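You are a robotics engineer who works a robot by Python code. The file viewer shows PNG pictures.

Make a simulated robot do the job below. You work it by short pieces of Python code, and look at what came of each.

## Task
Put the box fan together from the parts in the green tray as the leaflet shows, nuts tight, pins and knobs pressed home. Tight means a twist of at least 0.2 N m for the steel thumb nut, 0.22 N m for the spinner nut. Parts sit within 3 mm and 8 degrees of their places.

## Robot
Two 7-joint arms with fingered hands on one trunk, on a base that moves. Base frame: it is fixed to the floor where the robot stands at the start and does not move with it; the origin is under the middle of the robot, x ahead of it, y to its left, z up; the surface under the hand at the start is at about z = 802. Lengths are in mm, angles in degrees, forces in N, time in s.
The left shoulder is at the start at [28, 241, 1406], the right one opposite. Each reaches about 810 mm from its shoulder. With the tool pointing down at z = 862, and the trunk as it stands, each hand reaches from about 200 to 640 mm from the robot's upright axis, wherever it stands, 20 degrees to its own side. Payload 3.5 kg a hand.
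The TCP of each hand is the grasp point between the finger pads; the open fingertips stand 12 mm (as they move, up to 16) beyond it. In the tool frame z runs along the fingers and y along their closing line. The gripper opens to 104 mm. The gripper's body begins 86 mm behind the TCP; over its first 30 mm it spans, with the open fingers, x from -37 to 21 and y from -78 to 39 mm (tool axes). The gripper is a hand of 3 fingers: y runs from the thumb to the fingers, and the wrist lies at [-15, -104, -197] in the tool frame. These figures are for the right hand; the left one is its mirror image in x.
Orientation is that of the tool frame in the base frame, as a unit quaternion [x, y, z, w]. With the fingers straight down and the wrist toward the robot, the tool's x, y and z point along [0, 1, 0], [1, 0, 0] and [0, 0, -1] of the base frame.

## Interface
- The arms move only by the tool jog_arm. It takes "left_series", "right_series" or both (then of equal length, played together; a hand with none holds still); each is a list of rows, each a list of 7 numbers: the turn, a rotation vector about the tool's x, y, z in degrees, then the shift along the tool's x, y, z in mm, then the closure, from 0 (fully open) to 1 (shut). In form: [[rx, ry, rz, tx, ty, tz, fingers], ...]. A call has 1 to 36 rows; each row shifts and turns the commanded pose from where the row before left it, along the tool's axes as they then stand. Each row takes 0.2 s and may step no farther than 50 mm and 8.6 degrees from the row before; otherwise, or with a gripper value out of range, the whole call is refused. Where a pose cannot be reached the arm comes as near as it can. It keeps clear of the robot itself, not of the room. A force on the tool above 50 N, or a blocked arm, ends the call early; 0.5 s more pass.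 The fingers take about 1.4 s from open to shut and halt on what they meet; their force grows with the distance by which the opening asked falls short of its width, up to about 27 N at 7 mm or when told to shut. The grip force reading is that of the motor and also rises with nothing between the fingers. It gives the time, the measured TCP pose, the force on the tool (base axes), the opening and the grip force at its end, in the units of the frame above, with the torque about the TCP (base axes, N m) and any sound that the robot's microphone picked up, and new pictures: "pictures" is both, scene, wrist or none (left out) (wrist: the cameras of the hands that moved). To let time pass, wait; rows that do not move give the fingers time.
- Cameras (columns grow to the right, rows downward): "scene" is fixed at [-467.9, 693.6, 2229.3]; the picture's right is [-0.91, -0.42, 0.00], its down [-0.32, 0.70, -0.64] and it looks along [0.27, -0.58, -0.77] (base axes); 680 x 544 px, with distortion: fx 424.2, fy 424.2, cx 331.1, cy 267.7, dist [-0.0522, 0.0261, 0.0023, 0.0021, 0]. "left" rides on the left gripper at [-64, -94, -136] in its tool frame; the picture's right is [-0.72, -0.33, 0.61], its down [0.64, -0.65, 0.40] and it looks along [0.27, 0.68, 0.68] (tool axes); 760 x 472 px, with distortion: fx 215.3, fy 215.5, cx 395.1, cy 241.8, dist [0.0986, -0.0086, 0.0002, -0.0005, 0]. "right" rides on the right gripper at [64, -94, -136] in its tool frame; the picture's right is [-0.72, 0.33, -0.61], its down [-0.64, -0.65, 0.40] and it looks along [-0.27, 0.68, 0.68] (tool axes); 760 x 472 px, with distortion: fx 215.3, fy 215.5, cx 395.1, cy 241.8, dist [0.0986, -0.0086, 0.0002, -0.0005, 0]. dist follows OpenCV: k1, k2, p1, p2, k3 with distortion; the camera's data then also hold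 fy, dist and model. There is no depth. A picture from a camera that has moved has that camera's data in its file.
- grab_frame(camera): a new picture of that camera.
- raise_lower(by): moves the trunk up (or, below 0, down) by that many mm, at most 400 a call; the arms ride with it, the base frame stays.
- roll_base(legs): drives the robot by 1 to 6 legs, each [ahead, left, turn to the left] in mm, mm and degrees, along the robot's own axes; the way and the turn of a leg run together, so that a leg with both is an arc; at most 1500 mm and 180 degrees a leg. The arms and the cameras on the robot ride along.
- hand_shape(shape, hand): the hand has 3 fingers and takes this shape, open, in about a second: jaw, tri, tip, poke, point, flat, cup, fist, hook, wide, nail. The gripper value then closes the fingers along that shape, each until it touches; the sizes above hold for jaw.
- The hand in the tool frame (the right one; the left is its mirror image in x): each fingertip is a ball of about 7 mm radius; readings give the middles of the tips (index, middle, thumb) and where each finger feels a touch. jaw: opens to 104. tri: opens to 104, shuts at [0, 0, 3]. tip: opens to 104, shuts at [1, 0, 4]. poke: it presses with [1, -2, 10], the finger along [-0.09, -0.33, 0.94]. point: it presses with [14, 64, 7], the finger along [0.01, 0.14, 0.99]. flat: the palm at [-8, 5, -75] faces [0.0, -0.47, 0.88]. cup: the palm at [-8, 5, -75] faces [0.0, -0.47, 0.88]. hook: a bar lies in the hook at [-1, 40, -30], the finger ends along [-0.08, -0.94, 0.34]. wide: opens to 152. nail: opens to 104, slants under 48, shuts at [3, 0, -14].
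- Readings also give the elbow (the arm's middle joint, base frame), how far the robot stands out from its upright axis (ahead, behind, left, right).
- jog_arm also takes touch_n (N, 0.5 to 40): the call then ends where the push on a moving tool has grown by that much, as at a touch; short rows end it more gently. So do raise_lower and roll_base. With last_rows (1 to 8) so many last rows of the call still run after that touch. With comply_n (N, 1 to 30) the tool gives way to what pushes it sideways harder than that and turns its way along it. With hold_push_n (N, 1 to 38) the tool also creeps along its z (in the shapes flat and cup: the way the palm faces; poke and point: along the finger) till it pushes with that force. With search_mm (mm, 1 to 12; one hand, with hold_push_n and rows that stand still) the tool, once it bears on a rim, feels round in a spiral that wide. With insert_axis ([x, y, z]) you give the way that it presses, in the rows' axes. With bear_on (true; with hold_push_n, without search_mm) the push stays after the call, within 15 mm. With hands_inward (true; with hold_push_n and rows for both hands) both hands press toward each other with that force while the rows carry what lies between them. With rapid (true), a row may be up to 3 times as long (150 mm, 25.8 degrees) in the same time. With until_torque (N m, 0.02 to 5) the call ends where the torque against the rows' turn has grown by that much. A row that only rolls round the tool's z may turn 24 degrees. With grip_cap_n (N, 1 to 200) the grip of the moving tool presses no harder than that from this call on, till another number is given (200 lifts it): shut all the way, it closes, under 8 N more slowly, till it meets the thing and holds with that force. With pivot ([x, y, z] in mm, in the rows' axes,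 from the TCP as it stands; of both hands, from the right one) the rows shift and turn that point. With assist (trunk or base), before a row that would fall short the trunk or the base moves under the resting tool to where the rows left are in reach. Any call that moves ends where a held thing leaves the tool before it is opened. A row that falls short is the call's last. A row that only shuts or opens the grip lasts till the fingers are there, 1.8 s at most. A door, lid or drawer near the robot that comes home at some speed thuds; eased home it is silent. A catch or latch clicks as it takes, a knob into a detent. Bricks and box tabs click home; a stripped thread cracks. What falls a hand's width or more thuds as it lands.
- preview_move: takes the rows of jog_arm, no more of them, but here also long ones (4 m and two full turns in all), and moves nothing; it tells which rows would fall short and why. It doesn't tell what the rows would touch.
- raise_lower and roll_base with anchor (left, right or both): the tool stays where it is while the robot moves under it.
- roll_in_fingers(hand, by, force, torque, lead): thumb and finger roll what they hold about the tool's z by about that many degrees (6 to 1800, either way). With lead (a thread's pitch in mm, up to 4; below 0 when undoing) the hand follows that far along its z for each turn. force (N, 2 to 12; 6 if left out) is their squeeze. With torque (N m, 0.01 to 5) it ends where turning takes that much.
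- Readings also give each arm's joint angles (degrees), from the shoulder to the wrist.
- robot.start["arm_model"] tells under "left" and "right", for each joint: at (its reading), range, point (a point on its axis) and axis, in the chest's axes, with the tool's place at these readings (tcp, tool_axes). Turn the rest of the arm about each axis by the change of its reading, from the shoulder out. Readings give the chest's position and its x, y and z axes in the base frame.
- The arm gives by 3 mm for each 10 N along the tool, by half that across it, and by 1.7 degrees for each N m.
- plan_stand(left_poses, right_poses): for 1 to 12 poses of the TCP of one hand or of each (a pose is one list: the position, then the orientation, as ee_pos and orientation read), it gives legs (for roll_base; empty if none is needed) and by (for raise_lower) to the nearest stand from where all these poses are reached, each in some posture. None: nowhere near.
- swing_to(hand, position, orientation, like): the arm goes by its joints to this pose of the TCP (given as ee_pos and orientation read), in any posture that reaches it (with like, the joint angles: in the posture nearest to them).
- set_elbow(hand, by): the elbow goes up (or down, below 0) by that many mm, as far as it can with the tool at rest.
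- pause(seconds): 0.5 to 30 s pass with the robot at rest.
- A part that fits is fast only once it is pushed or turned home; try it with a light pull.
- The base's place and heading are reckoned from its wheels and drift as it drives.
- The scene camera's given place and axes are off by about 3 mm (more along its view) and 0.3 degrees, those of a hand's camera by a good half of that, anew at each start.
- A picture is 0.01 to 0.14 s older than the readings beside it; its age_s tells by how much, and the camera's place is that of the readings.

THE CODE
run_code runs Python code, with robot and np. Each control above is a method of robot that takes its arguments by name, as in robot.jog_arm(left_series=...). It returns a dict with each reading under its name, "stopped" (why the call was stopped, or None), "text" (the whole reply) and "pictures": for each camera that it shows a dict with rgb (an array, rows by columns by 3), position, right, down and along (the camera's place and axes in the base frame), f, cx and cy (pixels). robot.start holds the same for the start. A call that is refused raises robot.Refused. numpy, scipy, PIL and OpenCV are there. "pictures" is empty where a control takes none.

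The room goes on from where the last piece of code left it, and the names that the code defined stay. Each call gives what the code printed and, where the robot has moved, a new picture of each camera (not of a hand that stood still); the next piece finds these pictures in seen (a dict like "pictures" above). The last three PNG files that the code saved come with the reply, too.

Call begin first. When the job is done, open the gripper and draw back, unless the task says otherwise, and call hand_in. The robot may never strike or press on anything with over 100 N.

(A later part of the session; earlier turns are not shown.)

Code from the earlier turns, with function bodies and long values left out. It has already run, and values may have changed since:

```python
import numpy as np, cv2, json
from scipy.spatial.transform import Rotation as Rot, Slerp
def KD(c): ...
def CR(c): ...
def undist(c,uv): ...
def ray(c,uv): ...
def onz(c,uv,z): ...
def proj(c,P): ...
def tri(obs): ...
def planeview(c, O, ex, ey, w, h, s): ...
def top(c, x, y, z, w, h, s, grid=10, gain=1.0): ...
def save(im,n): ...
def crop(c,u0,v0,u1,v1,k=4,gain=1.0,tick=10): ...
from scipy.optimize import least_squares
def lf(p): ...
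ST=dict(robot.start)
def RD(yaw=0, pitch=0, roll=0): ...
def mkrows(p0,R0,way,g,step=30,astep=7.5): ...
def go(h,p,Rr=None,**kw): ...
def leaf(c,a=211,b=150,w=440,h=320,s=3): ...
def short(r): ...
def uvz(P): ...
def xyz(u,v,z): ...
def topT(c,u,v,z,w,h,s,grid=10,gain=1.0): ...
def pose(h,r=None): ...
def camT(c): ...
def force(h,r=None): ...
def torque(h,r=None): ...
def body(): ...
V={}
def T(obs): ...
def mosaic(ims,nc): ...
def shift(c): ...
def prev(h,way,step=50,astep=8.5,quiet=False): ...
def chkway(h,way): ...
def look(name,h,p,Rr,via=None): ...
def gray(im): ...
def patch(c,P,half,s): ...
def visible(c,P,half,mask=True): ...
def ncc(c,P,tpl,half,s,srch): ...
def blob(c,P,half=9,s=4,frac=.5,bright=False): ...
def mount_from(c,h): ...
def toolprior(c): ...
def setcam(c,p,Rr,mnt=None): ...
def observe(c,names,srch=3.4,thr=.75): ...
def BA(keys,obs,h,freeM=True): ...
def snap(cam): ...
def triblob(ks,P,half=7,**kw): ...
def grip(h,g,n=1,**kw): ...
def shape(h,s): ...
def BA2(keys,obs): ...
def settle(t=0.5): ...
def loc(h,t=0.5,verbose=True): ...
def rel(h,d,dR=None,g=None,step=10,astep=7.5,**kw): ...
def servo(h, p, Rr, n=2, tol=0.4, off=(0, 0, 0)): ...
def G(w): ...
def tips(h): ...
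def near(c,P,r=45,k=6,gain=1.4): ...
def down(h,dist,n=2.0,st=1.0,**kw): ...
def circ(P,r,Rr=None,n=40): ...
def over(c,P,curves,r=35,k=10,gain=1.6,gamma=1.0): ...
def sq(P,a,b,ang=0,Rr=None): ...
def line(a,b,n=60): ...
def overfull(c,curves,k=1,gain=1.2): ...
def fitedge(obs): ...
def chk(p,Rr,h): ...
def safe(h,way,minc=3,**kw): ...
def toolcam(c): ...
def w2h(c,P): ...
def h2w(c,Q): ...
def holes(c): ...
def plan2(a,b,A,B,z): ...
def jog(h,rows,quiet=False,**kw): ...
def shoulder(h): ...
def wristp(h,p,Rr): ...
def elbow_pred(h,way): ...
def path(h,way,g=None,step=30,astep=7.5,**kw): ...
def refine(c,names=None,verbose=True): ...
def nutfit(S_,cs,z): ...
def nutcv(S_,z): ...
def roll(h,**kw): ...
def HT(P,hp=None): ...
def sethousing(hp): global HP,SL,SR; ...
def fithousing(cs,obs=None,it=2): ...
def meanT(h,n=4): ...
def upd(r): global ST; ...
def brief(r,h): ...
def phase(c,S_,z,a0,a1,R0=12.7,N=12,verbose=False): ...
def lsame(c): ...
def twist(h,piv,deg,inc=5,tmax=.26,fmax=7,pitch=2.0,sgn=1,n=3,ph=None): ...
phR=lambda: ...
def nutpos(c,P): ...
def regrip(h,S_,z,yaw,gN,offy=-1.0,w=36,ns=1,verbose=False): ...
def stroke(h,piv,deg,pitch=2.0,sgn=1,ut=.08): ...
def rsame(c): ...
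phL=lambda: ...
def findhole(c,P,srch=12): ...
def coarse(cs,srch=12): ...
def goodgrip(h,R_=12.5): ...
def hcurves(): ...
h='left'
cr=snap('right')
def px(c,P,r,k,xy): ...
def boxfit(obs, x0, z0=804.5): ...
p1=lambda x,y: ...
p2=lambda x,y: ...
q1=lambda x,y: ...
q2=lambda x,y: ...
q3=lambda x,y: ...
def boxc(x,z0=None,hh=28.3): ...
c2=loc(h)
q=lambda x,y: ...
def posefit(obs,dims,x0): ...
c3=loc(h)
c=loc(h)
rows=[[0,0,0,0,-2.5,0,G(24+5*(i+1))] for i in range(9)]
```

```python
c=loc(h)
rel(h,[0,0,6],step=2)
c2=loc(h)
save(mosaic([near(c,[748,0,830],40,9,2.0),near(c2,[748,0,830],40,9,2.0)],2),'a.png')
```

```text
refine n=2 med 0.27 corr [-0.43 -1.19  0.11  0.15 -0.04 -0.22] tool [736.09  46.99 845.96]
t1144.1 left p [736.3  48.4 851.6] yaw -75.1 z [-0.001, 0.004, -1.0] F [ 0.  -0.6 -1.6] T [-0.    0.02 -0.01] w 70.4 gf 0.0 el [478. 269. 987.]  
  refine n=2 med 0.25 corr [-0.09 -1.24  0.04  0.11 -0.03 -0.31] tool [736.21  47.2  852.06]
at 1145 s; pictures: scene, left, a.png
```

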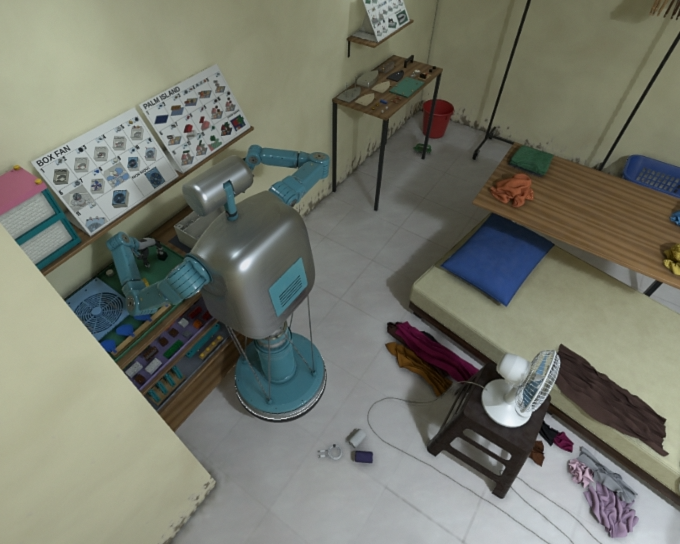

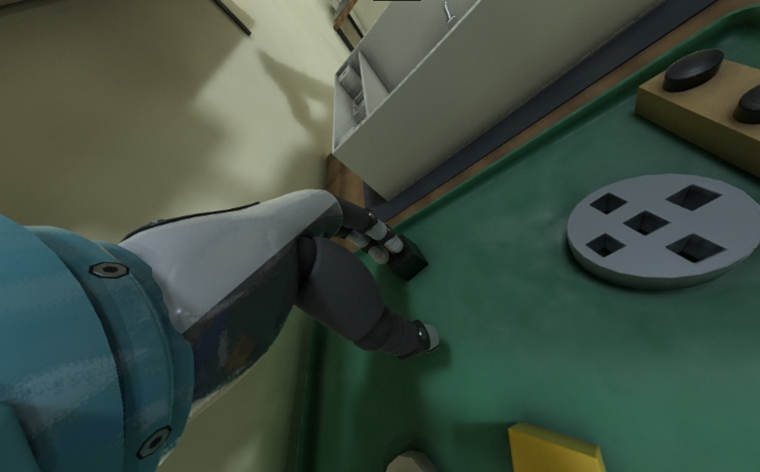

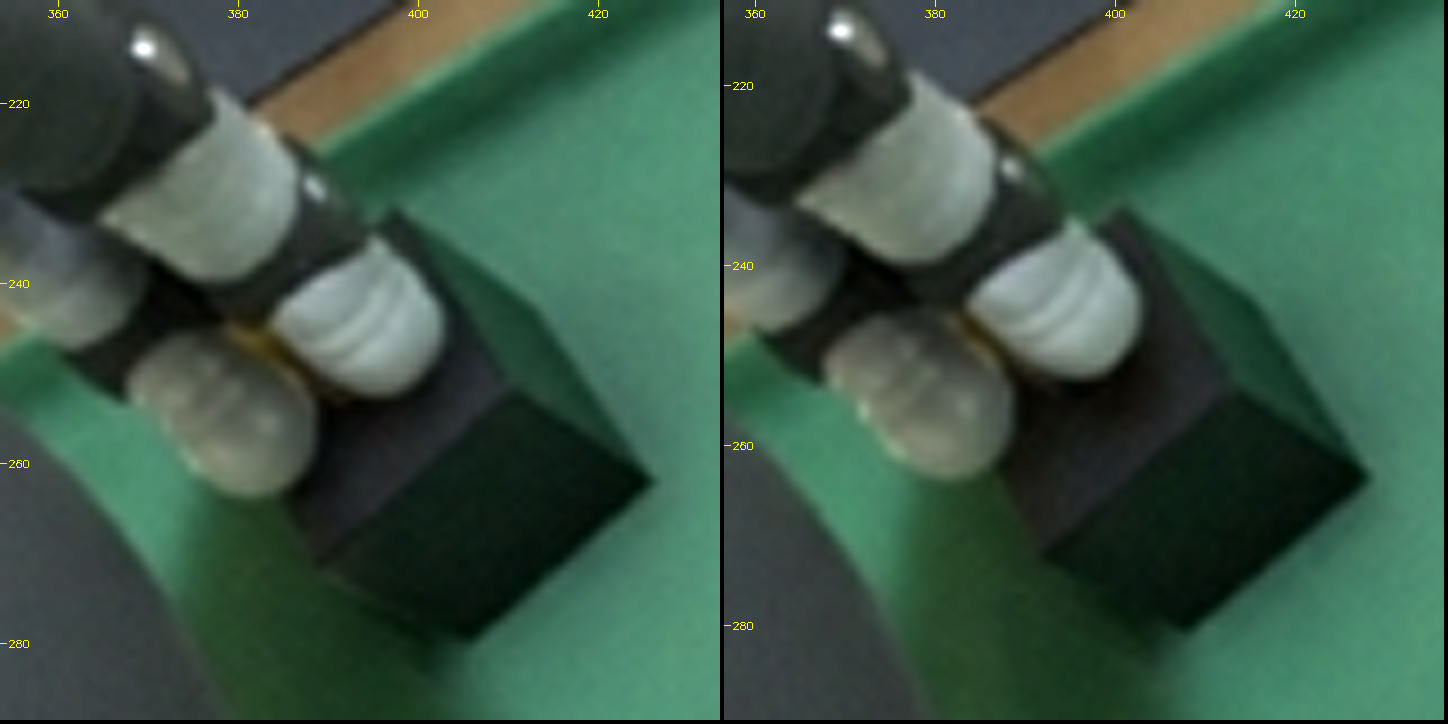

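```python
rel(h,[0,0,17],step=4)
safe(h,[((745,55,869),RD(-40)),((745,60,880),RD(-5))])
shape(h,'jaw');grip(h,G(46),2,grip_cap_n=10);tips(h)
c=loc(h);V['sw5']=c
save(top(c,748,0,832.8,70,70,12,10,2.5),'a.png')
```

```text
t1146.1 left p [735.6  48.4 868.8] yaw -75.1 z [0.002, 0.002, -1.0] F [0.6 0.2 0.2] T [0.02 0.   0.01] w 70.4 gf 0.0 el [478. 267. 991.]  
t1148.4 left p [746.1  59.8 879.5] yaw -4.8 z [0.003, -0.006, -1.0] F [-1.   0.5  0.2] T [ 0.01 -0.05 -0.01] w 70.6 gf 0.1 el [444. 233. 946.]  
t1151.1 left p [746.1  59.9 879.5] yaw -5.0 z [0.0, -0.006, -1.0] F [-0.1 -0.   0.1] T [-0.03  0.06 -0.01] w 46.0 gf 0.2 el [444. 233. 946.]  
  tips [[-6.4, 29.3, 4.4], [10.9, 30.5, 4.1], [0.1, -31.3, 2.7]]
  refine n=1 med 0.09 corr [ 0.37  0.73 -0.26  0.01  0.03 -0.05] tool [745.84  60.34 879.98]
at 1152 s; pictures: scene, left, a.png
```

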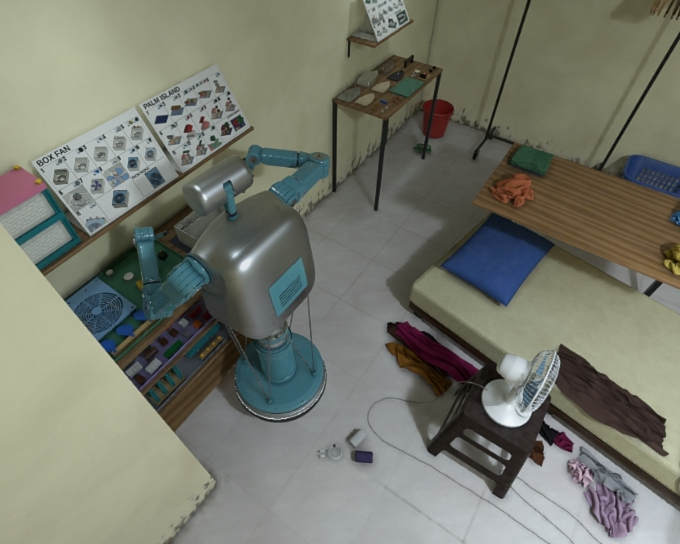

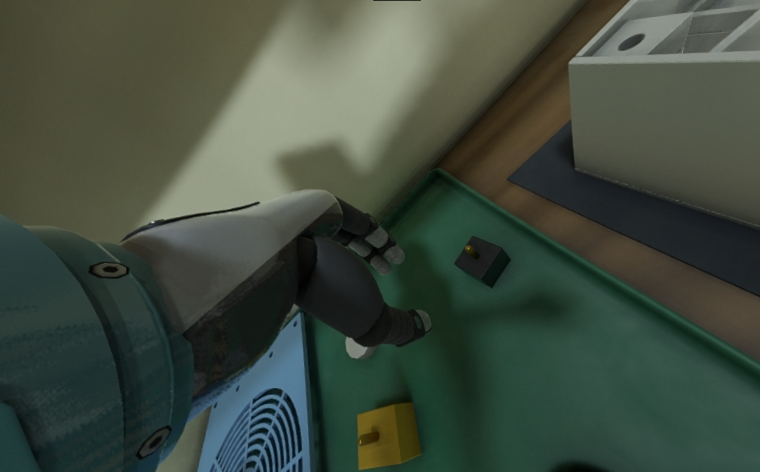

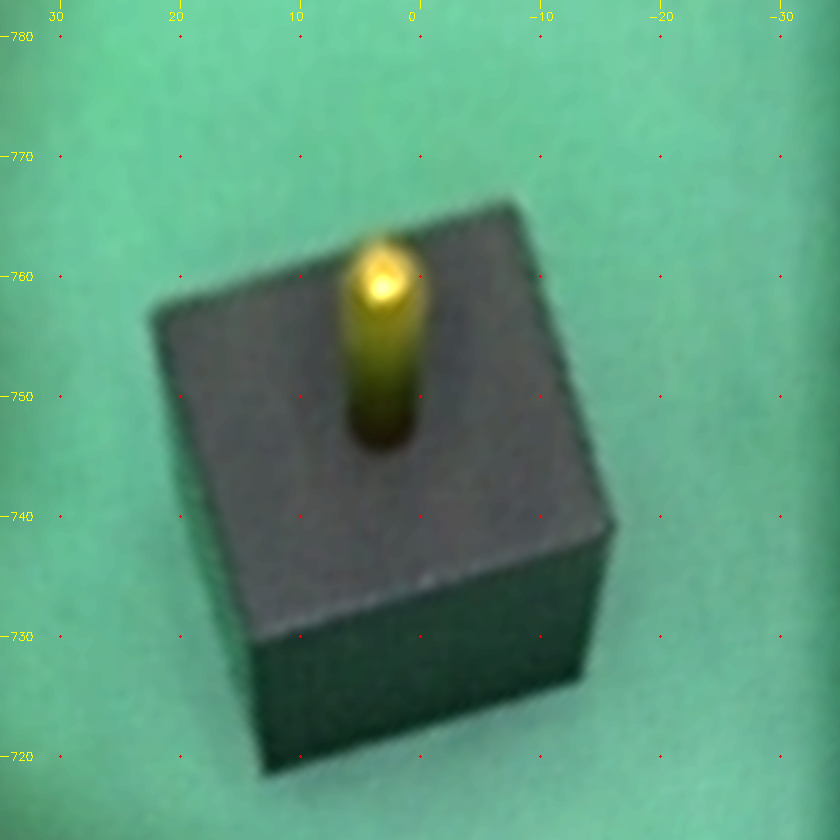

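```python
upd(robot.set_elbow(hand='left',by=80));brief(ST,h)
Rr=RD(17);p=np.array([748.1,3.1,870])-Rr.apply([1.5,0,0])
safe(h,[(p,Rr)]);down(h,45,2,4)
grip(h,1.0,3,grip_cap_n=8);tips(h)
rel(h,[0,0,12],step=4)
p0,R0=pose(h)
safe(h,[((720,45,p0[2]),RD(-60))],step=15)
down(h,16,1.5,1.5)
```

```text
t1152.9 left p [745.9  59.7 879.5] yaw -4.9 z [0.002, -0.004, -1.0] F [ 1.   0.9 -0.9] T [ 0.    0.   -0.01] w 46.2 gf 0.0 el [ 486.  311. 1028.]  
t1153.9 left p [748.2   2.5 870.2] yaw 17.1 z [-0.004, -0.002, -1.0] F [0.  0.  0.4] T [-0.03 -0.01  0.01] w 46.3 gf 0.1 el [ 508.  223. 1013.]  
t1156.6 left p [748.    2.2 824.6] yaw 17.0 z [-0.001, -0.002, -1.0] F [0.2 0.2 0.3] T [-0.02 -0.02  0.01] w 46.3 gf 0.0 el [500. 222. 999.]  
t1158.4 left p [747.9   2.1 824.7] yaw 17.0 z [-0.001, -0.002, -1.0] F [ 0.1 -0.1  0. ] T [-0.01 -0.01  0.  ] w 23.9 gf 8.3 el [500. 222. 999.] touch [[-6.0, 13.8, 3.7], [11.5, 12.9, 3.9], [0.1, -15.9, 3.1]] 
  tips [[-6.1, 18.0, 4.4], [10.6, 18.3, 3.5], [-0.1, -21.1, 3.2]]
t1159.3 left p [749.1   0.8 837.1] yaw 17.0 z [-0.002, -0.003, -1.0] F [ 0.2 -0.7  0.6] T [ 0.02 -0.01 -0.01] w 23.8 gf 7.9 el [ 503.  224. 1003.] touch [[-5.7, 12.6, 3.7], [10.4, 12.7, 3.9], [-0.4, -16.2, 3.0]] 
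t1161.9 left p [720.9  46.9 837.6] yaw -60.4 z [0.001, 0.004, -1.0] F [ 0.1 -0.6 -0.1] T [0. 0. 0.] w 23.8 gf 8.2 el [ 481.  341. 1050.] touch [[-6.2, 12.7, 4.0], [11.0, 12.6, 4.2], [0.2, -15.5, 3.3]] 
t1164.5 left p [720.6  46.7 825.2] yaw -60.0 z [-0.0, 0.006, -1.0] F [-0.6 -0.2  0.3] T [ 0.   -0.02  0.04] w 23.7 gf 8.3 el [ 480.  338. 1044.] touch [[-6.0, 13.1, 4.4], [11.3, 13.7, 3.8], [-0.3, -16.1, 2.9]] STOP:stopped in row 10 (left hand): the force on the tool changed by as much as was asked; the commanded pose now l
at 1164 s; pictures: scene, left
```

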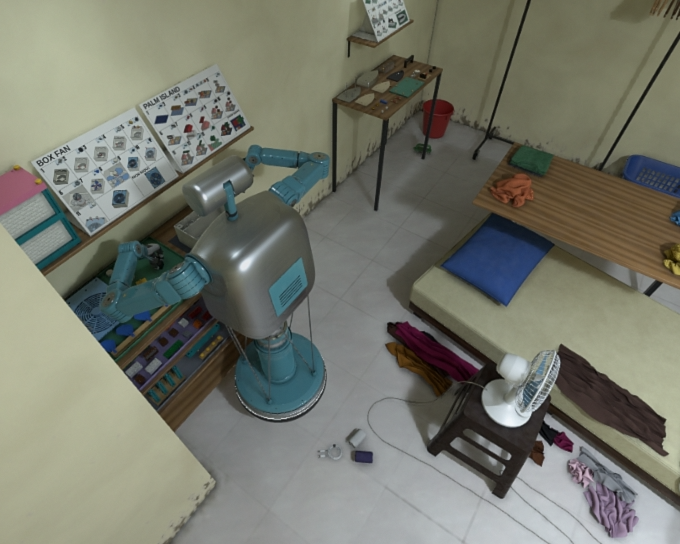

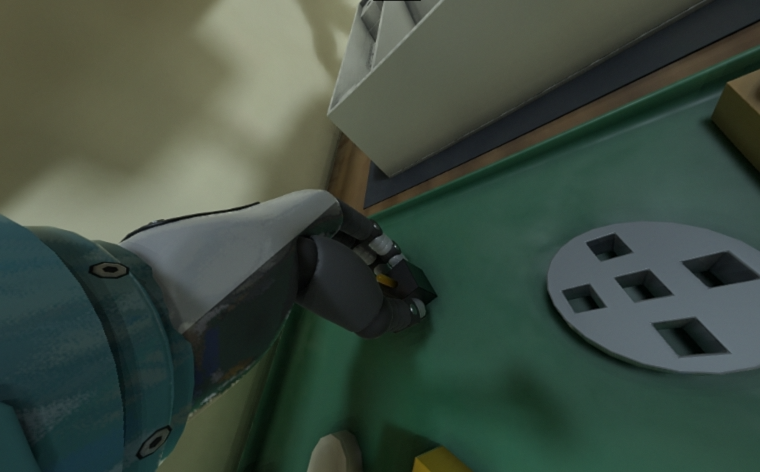

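```python
p0,R0=pose(h);SC=p0+R0.apply([1.5,-1.5,0]);SC[2]=832.8
grip(h,G(42),2)
Rr=RD(-60,0,27)
safe(h,[((SC[0],SC[1],829),R0),((SC[0],SC[1],828),Rr)],astep=5)
way=[((700,45,870),Rr),((680,30,945),RD(-80,0,27)),((680,-184,945),RD(-90,0,27)),((720,-184,926),RD(-90,0,27)),((740.5,-184,921),RD(-90,0,27)),((740.5,-184,885),RD(-90,0,27)),((740.5,-264,885),RD(-90,0,27))]
print(prev(h,way),chkway(h,way))
c=loc(h)
SB=np.array([SC[0],SC[1],-60,28.7,31.7,832.8])
save(over(c,SC,boxc(SB),40,11,2.0),'a.png')
```

```text
t1166.0 left p [720.7  46.7 825. ] yaw -60.0 z [-0.0, 0.006, -1.0] F [-0.1 -0.2  0.2] T [ 0.03  0.01 -0.03] w 39.6 gf 0.1 el [ 480.  338. 1044.]  
t1169.4 left p [719.3  47.1 827.9] yaw -60.0 z [0.393, 0.22, -0.893] F [-0.3  0.4  0.5] T [-0.02 -0.    0.01] w 39.6 gf 0.0 el [ 462.  344. 1024.]  
True 5.192026831482899
  refine n=1 med 0.09 corr [ 0.53 -2.09  0.19  0.03 -0.01 -0.05] tool [719.63  45.57 828.49]
at 1170 s; pictures: scene, left, a.png
```

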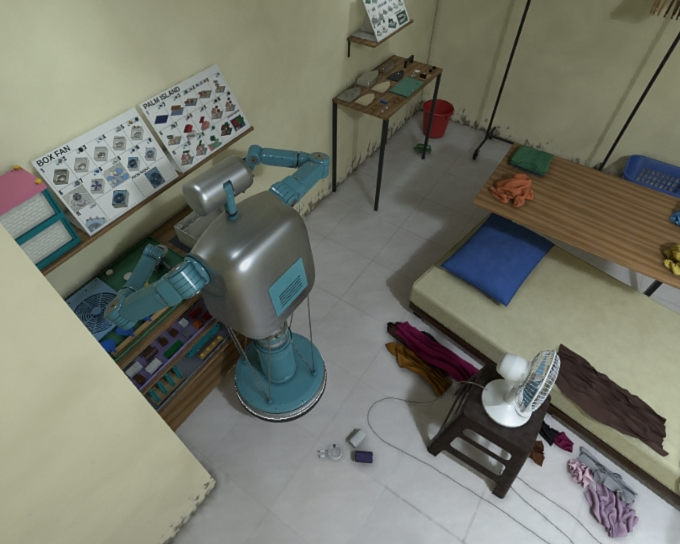

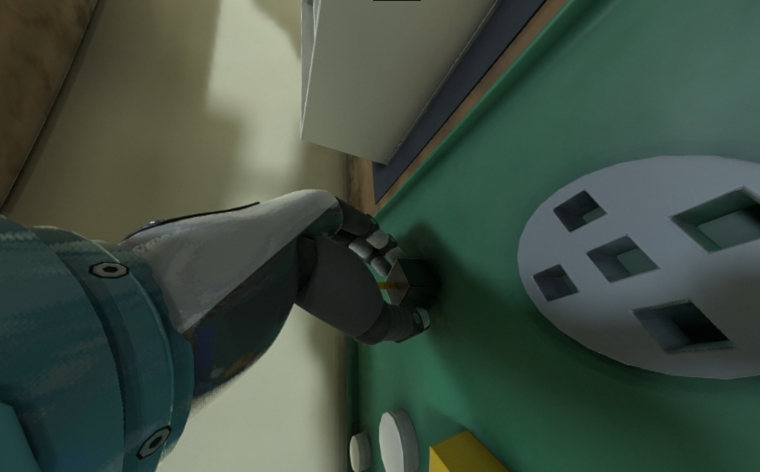

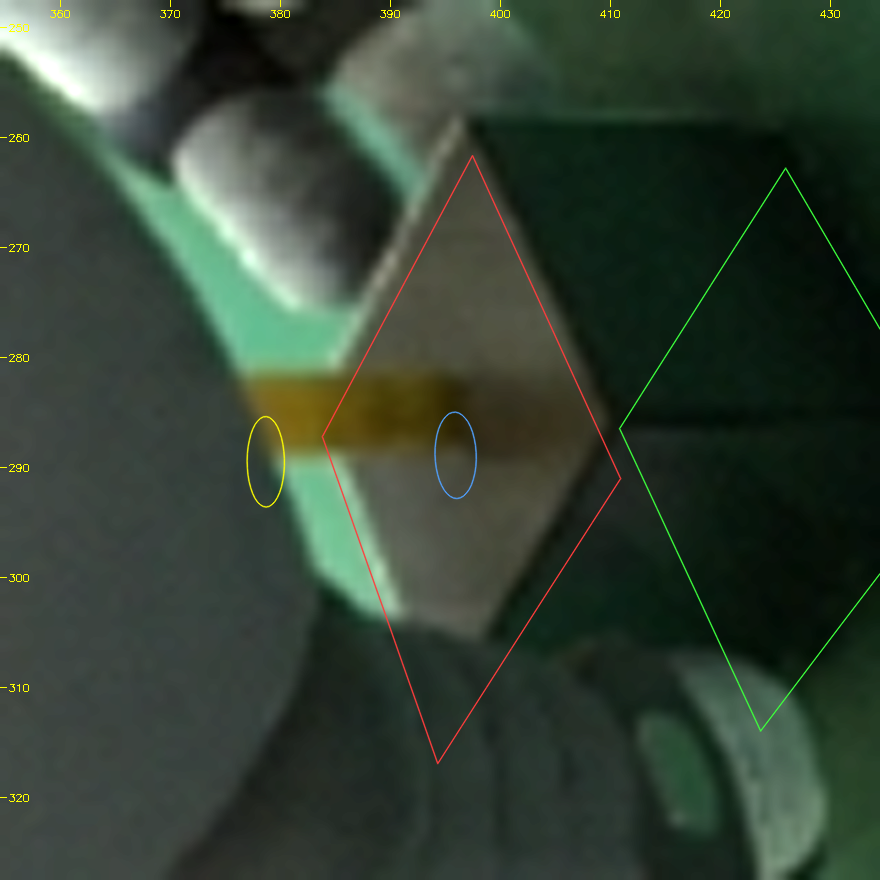

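```python
grip(h,1.0,3,grip_cap_n=7);tips(h)
grip(h,1.0,2,grip_cap_n=12);tips(h)
cg=snap(h);pg,Rg=cg['tool']
rel(h,[0,0,15],step=5)
cg2=snap(h)
save(mosaic([near(cg,SC,40,10,2.5),near(cg2,SC+[0,0,15],40,10,2.5)],2),'a.png')
```

```text
t1171.3 left p [719.3  47.  828.2] yaw -60.0 z [0.393, 0.22, -0.893] F [ 0.  -0.3 -0.1] T [-0.03 -0.03 -0.03] w 26.5 gf 7.1 el [ 462.  345. 1022.] touch [[-6.2, 14.6, 4.0], [10.6, 15.0, 4.3], [0.2, -14.4, 2.8]] 
  tips [[-6.1, 19.7, 4.7], [11.7, 19.9, 3.7], [0.1, -20.2, 2.9]]
t1172.0 left p [719.3  47.  828.3] yaw -60.0 z [0.393, 0.22, -0.893] F [-0.3  0.1 -0.1] T [ 0.03 -0.02 -0.03] w 25.8 gf 12.4 el [ 461.  346. 1024.] touch [[-6.2, 14.8, 2.3], [10.6, 14.2, 3.5], [-0.5, -15.2, 2.8]] 
  tips [[-6.4, 19.2, 3.7], [10.6, 19.0, 3.9], [0.1, -20.2, 2.9]]
t1173.0 left p [720.   47.6 843.5] yaw -59.9 z [0.39, 0.219, -0.894] F [-0.1  0.3 -0.1] T [-0.01  0.05  0.02] w 25.7 gf 12.2 el [ 468.  344. 1030.] touch [[-6.2, 15.1, 2.8], [10.5, 14.7, 4.5], [-0.7, -14.9, 2.8]]
at 1173 s; pictures: scene, left, a.png
```

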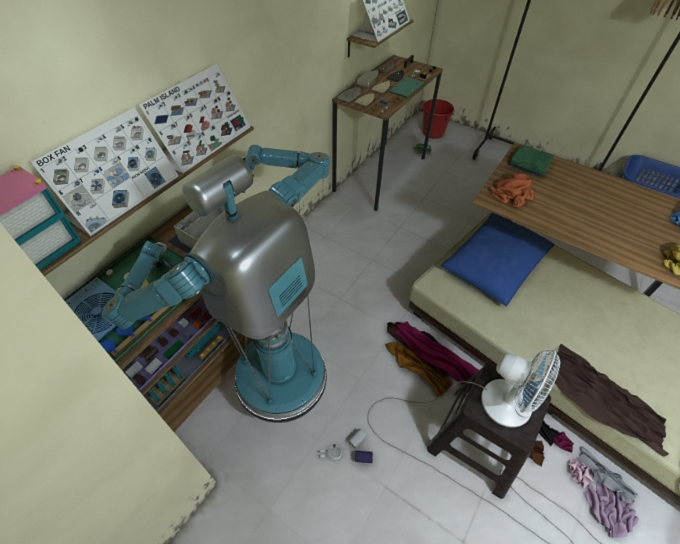

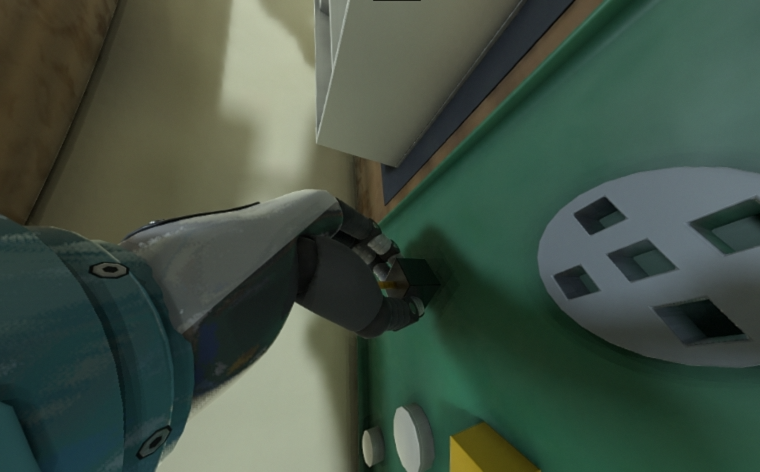

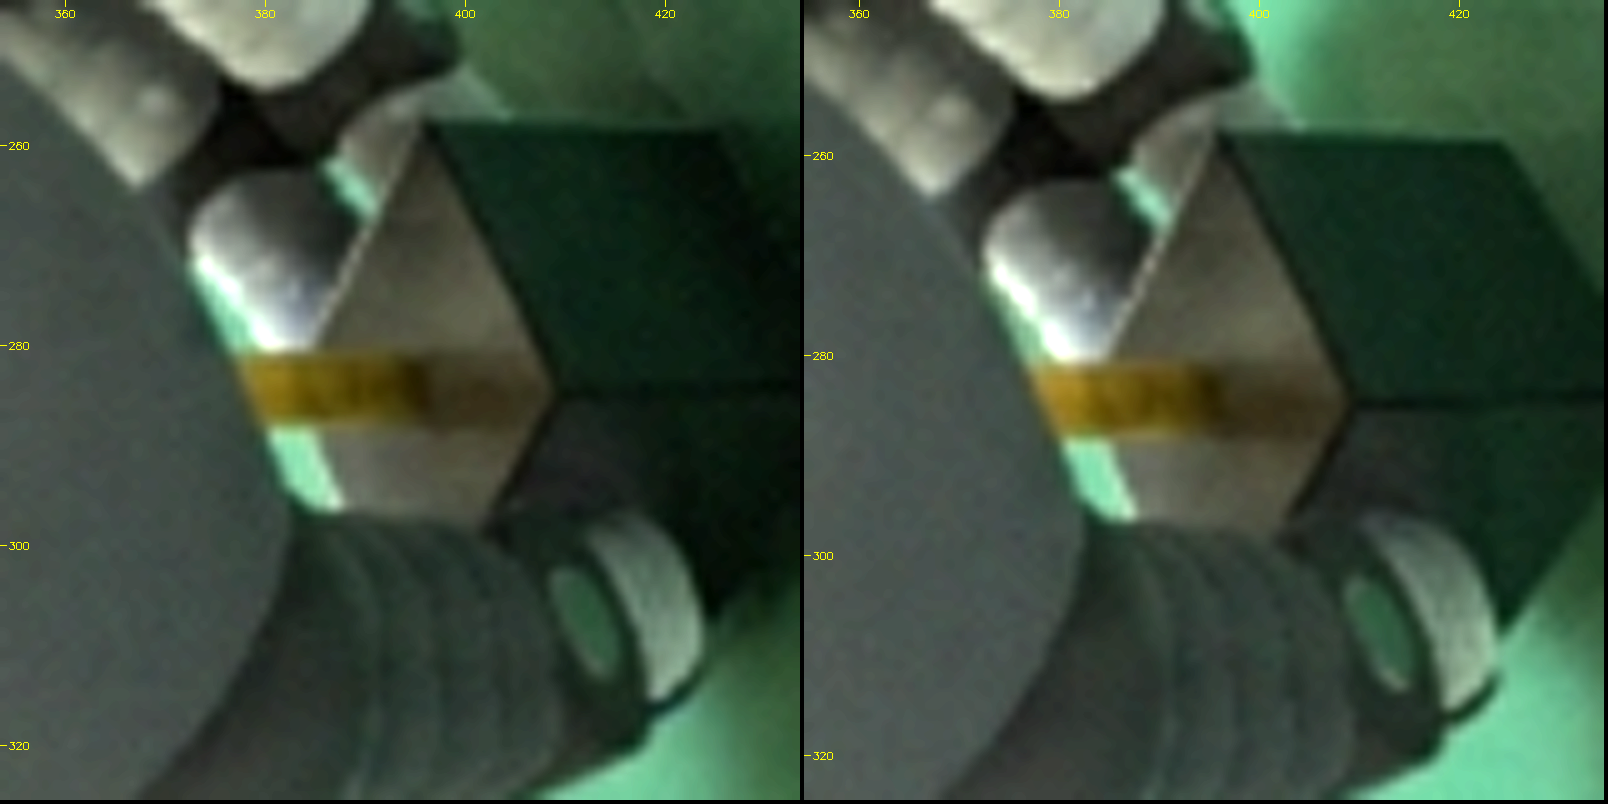

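```python
def onu(c,uv,u):
    d=ray(c,np.array(uv,float));return c['position']+d*(u-c['position'][0])/d[0]
print(onu(V['sw3'],(274,15),915),onu(V['tm1'],(274,15),915))
save(mosaic([overfull(V['sw3'],[],1,1.5),overfull(V['tm1'],[],1,1.5),overfull(cr,[],1,1.5)],2),'a.png')
hr='right'
way=[((690,-430,868),RD(40)),((800,-420,868),RD(55)),((838,-350,868),RD(60))]
print(prev(hr,way),chkway(hr,way))
```

```text
[ 915.   -567.3  1009.47] [  915.   -1479.84  1018.61]
True 8.0
at 1173 s; pictures: scene, a.png
```

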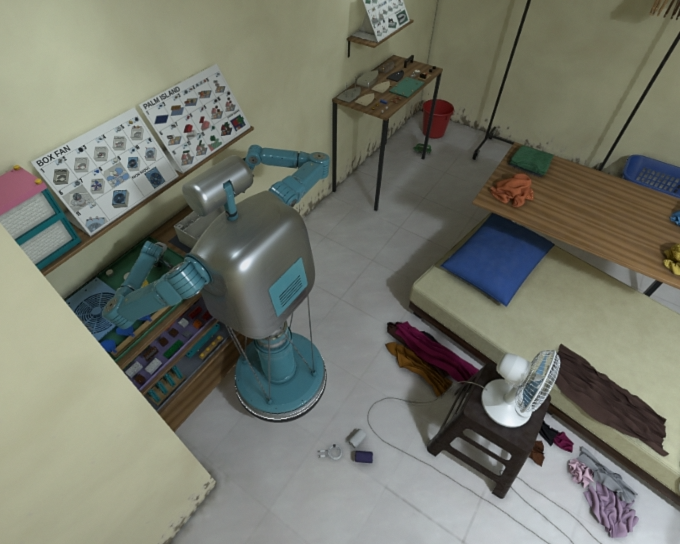

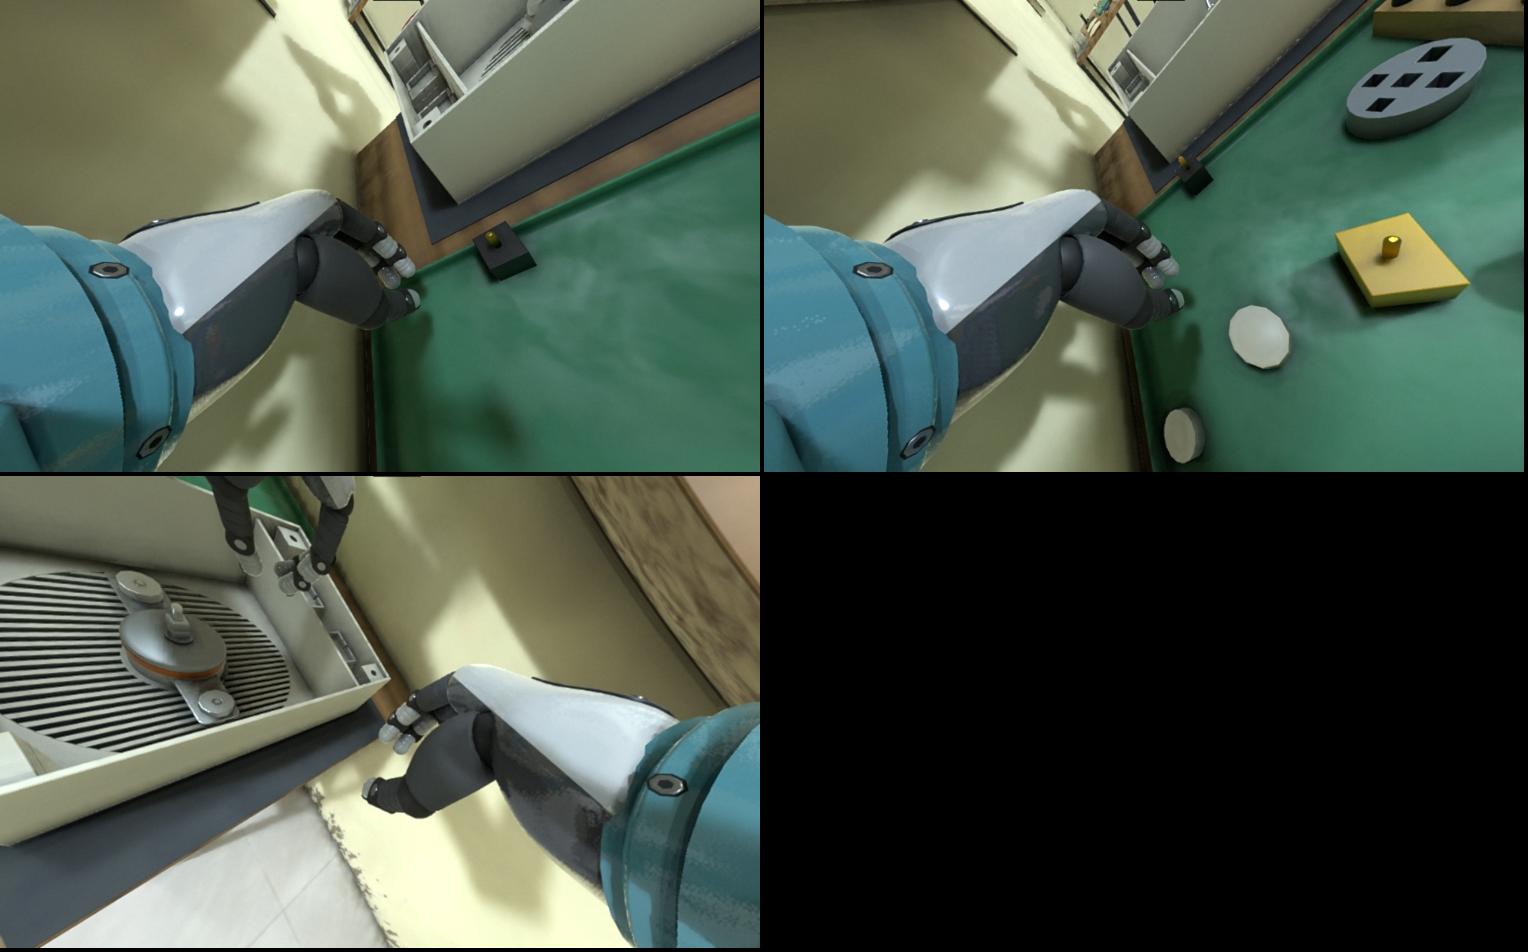

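```python
safe(hr,[((680,-410,868),RD(40))])
upd(robot.set_elbow(hand='right',by=-50));brief(ST,hr)
safe(hr,[((770,-400,866),RD(50))],touch_n=6)
safe(hr,[((836,-365,866),RD(60))],touch_n=6)
cr=loc(hr);V['pk3']=cr
save(top(cr,740,-225,871,150,70,8,10,1.6),'a.png')
```

```text
t1174.1 right p [ 679.4 -410.8  869.1] yaw 40.1 z [0.001, 0.004, -1.0] F [ 0.6 -0.5  0.1] T [-0.01 -0.   -0.03] w 31.1 gf 0.2 el [ 339. -561. 1061.]  
t1175.0 right p [ 679.6 -411.1  869.3] yaw 40.0 z [0.002, 0.006, -1.0] F [-0.4  0.8 -0.1] T [ 0.01  0.03 -0.01] w 31.1 gf 0.0 el [ 338. -538. 1016.]  
t1179.0 right p [ 770.7 -400.4  864.5] yaw 49.9 z [-0.004, -0.007, -1.0] F [0.5 0.3 1.2] T [ 0.03  0.01 -0.02] w 31.1 gf 0.2 el [ 438. -485. 1019.]  
t1182.4 right p [ 834.4 -364.7  866.1] yaw 60.0 z [0.008, -0.001, -1.0] F [-0.8 -0.1  0. ] T [-0.03 -0.04 -0.01] w 31.1 gf 0.1 el [ 518. -416. 1073.]  
  refine n=3 med 0.17 corr [ 1.88 -0.03  0.64 -0.01  0.18 -0.09] tool [ 835.91 -364.55  867.58]
at 1183 s; pictures: scene, right, a.png
```

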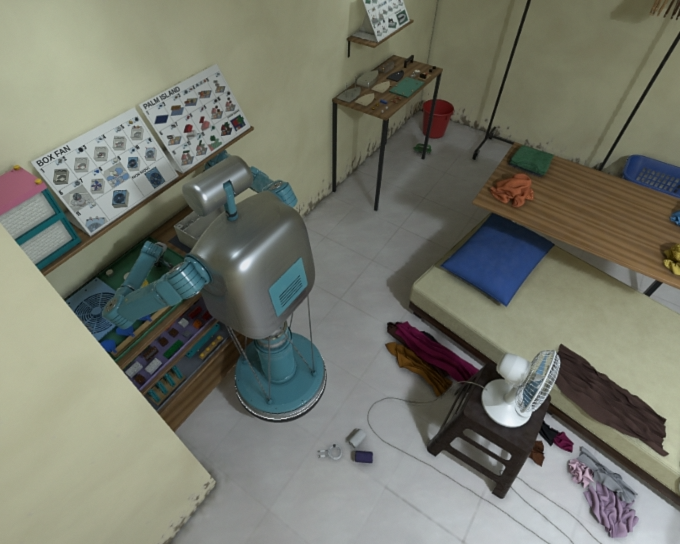

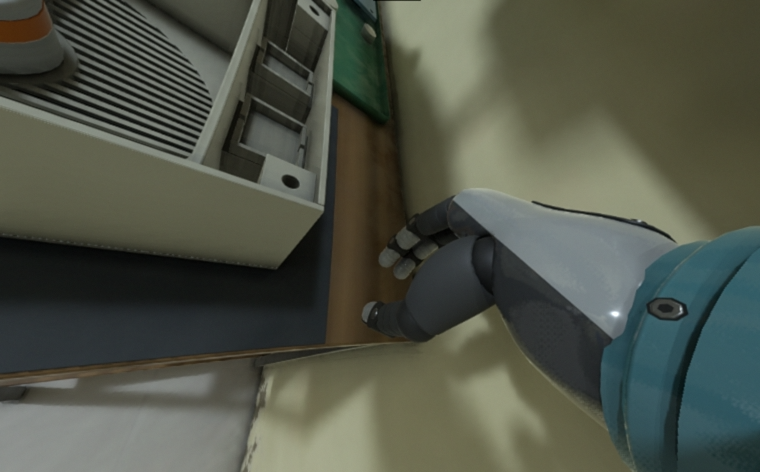

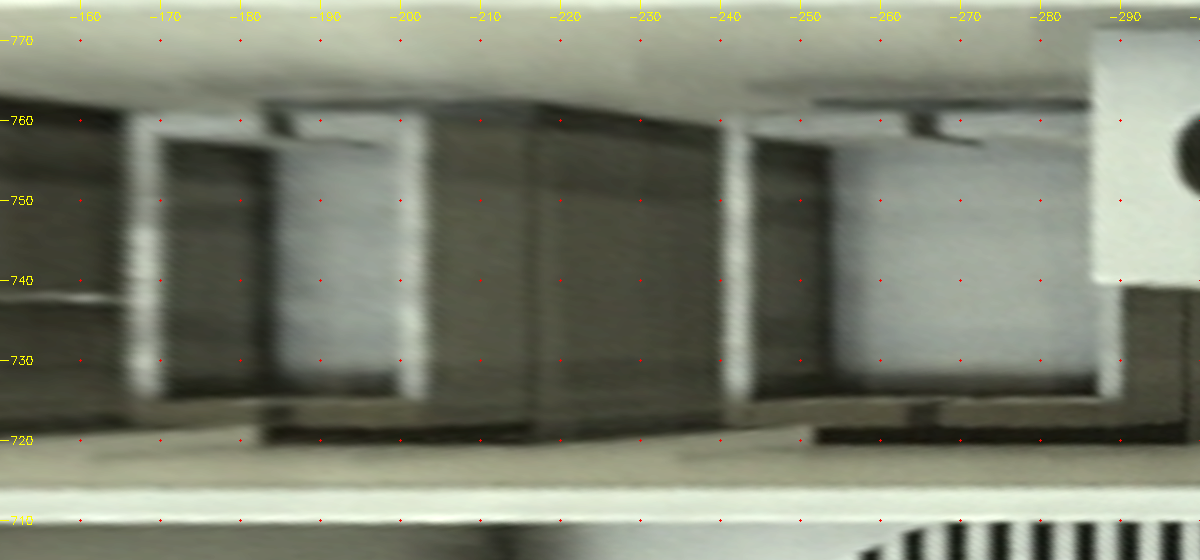

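```python
RP=RD(-90.2,0,27)
safe(h,[((700,45,870),RD(-60,0,27)),((680,30,945),RD(-80,0,27)),((680,-184,945),RP)],step=25)
safe(h,[((720,-184,927),RP),((738,-184,922),RP)],step=10,touch_n=3)
safe(h,[((740,-184,905),RP)],step=3,touch_n=2)
c=loc(h);cr=loc(hr,0)
PLc=np.array([741.4,-183.8,870.2]);PRc=np.array([741.4,-264.0,870.2])
pk=[sq(PLc,16.4,14.9,-.2),sq(PRc,16.4,21.6,-.2)]
Pv=np.array([741,-184,890.])
save(mosaic([over(c,Pv,pk,45,9,2.0),over(cr,Pv,pk,45,9,2.0)],2),'a.png')
```

```text
t1190.3 left p [ 680.1 -183.4  943.6] yaw -90.4 z [0.456, 0.008, -0.89] F [-0.5 -0.8 -0.2] T [-0.03 -0.02  0.02] w 23.8 gf 12.1 el [ 536.  180. 1051.] touch [[-5.8, 14.6, 3.4], [10.5, 14.9, 3.7], [-0.4, -13.2, 2.6]] 
t1193.1 left p [ 737.7 -184.5  922.8] yaw -90.4 z [0.453, -0.005, -0.891] F [ 1.6 -0.  -0.3] T [0.02 0.01 0.  ] w 23.7 gf 12.3 el [ 537.  165. 1057.] touch [[-6.0, 14.6, 3.5], [10.4, 13.9, 4.9], [-1.0, -14.0, 2.3]] 
t1194.8 left p [ 739.4 -183.7  904.3] yaw -89.8 z [0.453, -0.0, -0.891] F [-0.5 -1.3  0.4] T [-0.    0.02 -0.01] w 24.1 gf 12.0 el [ 534.  164. 1049.] touch [[-6.2, 14.9, 4.2], [10.3, 13.6, 3.5], [-0.4, -14.1, 2.4]] 
  refine n=6 med 0.21 corr [-0.32  0.4  -0.88  0.2   0.24 -0.07] tool [ 739.23 -183.25  904.05]
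  refine n=3 med 0.24 corr [ 1.87 -0.1   0.71  0.01  0.16 -0.21] tool [ 835.96 -364.67  867.73]
at 1195 s; pictures: scene, left, a.png
```

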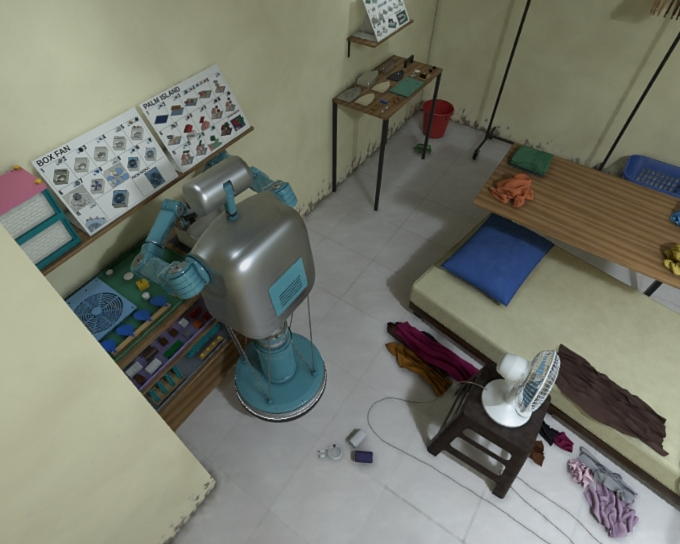

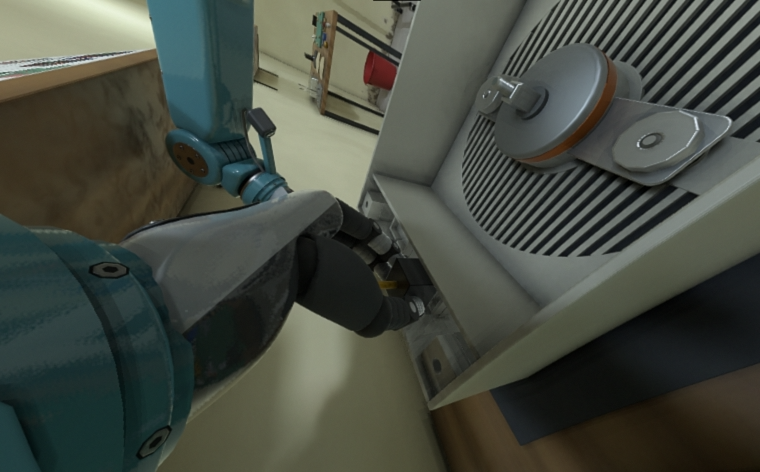

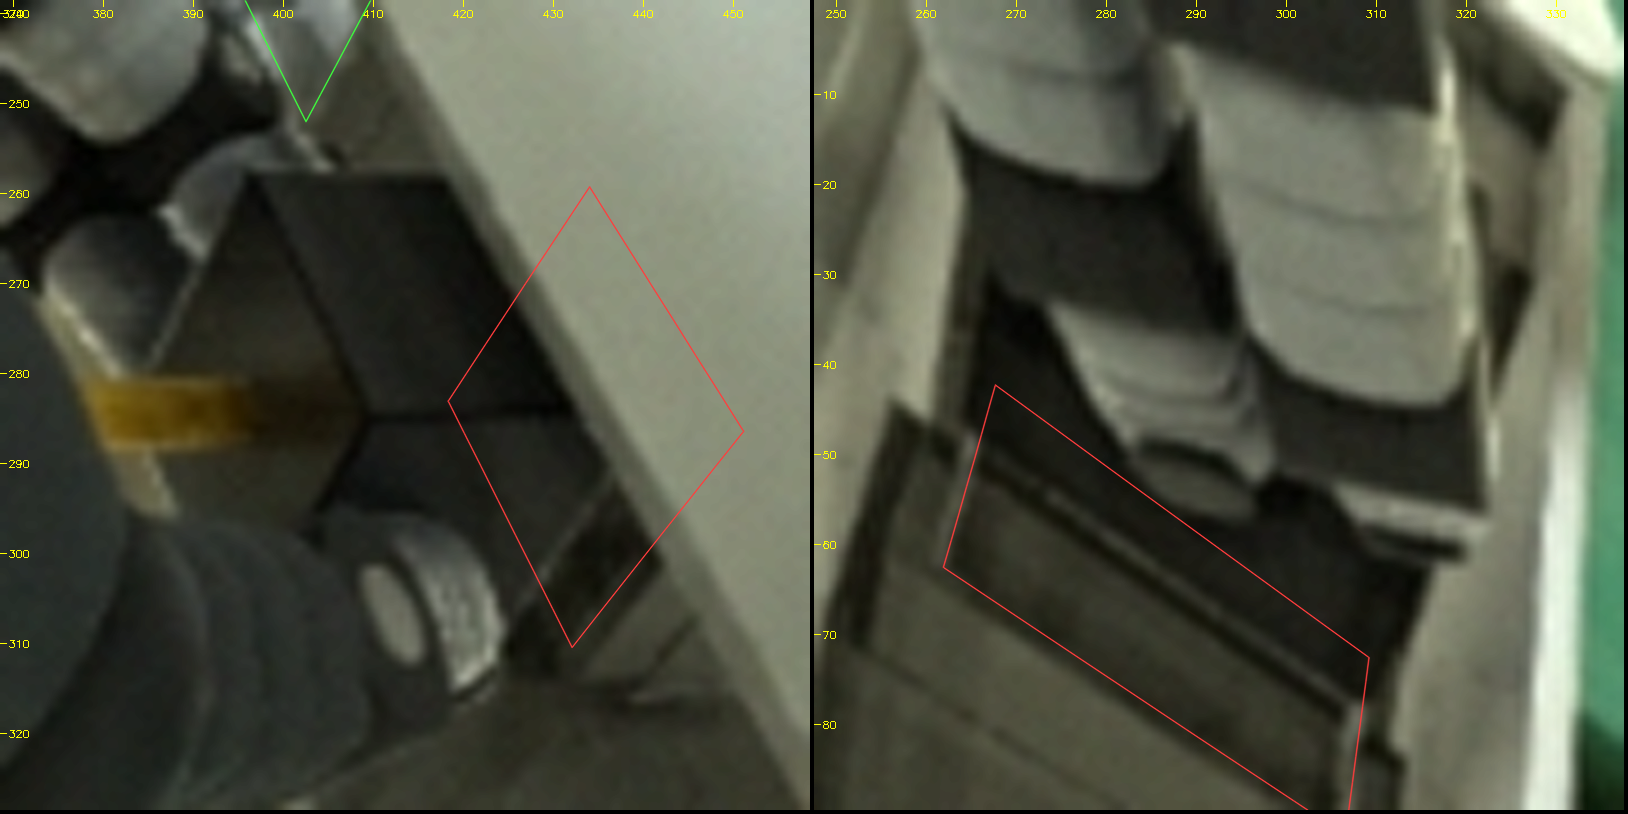

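```python
def boxpts(x,dims):
    Rb=Rot.from_rotvec(np.radians(x[3:6]))
    return lambda k:x[:3]+Rb.apply([k[0]*dims[0]/2,k[1]*dims[1]/2,dims[2] if k[2] else 0])
def boxcur(x,dims):
    f=boxpts(x,dims);ks=[(1,1),(1,-1),(-1,-1),(-1,1),(1,1)]
    ring=lambda t:np.concatenate([np.linspace(f((*ks[i],t)),f((*ks[i+1],t)),6) for i in range(4)])
    return [ring(0),ring(1)]+[np.linspace(f((*k,0)),f((*k,1)),5) for k in ks[:4]]
def pfit(pts,lns,dims,x0,prior=None):
    # x = bottom centre, rotvec
    def res(x):
        f=boxpts(x,dims);r=[proj(c,f(k))-np.array(uv) for c,k,uv in pts]
        for c,k1,k2,uv in lns:
            Q=proj(c,np.linspace(f(k1),f(k2),30));i=np.clip(np.argmin(np.linalg.norm(Q-uv,axis=1)),0,28);d=Q[i+1]-Q[i];d/=np.linalg.norm(d);e=np.array(uv)-Q[i]
            r.append([d[0]*e[1]-d[1]*e[0]])
        if prior is not None: r.append((x-x0)/prior*.3)
        return np.concatenate(r)
    s=least_squares(res,np.array(x0,float),diff_step=None)
    print('bottom centre',np.round(s.x[:3],2),'rot',np.round(s.x[3:],2),'rms %.2f'%np.sqrt(np.mean(s.fun**2)));return s.x
DS=(31.7,28.7,28.3)
pts=[(c,(-1,-1,1),(396,257.7)),(c,(-1,1,1),(409.2,285.3)),(cr,(1,-1,0),(308.8,77.3))]
lns=[(c,(-1,1,1),(-1,1,0),(431,284.3)),(c,(-1,-1,1),(-1,-1,0),(418,258)),(c,(-1,1,0),(1,1,0),(436.5,292)),(c,(-1,1,0),(1,1,0),(426,306.3)),(cr,(-1,-1,0),(1,-1,0),(267,49.5)),(cr,(-1,-1,0),(1,-1,0),(290,64.5)),(c,(-1,-1,1),(1,-1,1),(386,278))]
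x=pfit(pts,lns,DS,[740,-184,880,0,0,0])
save(mosaic([over(c,Pv,boxcur(x,DS),40,10,2.0,.6),over(cr,[741,-190,880],boxcur(x,DS)[:1],40,10,2.0,.6),over(cr,[741,-190,880],[],40,10,2.0,.6)],2),'a.png')
```

```text
bottom centre [ 739.45 -182.95  881.37] rot [ 0.59 -0.07  2.59] rms 0.31
at 1195 s; pictures: a.png
```

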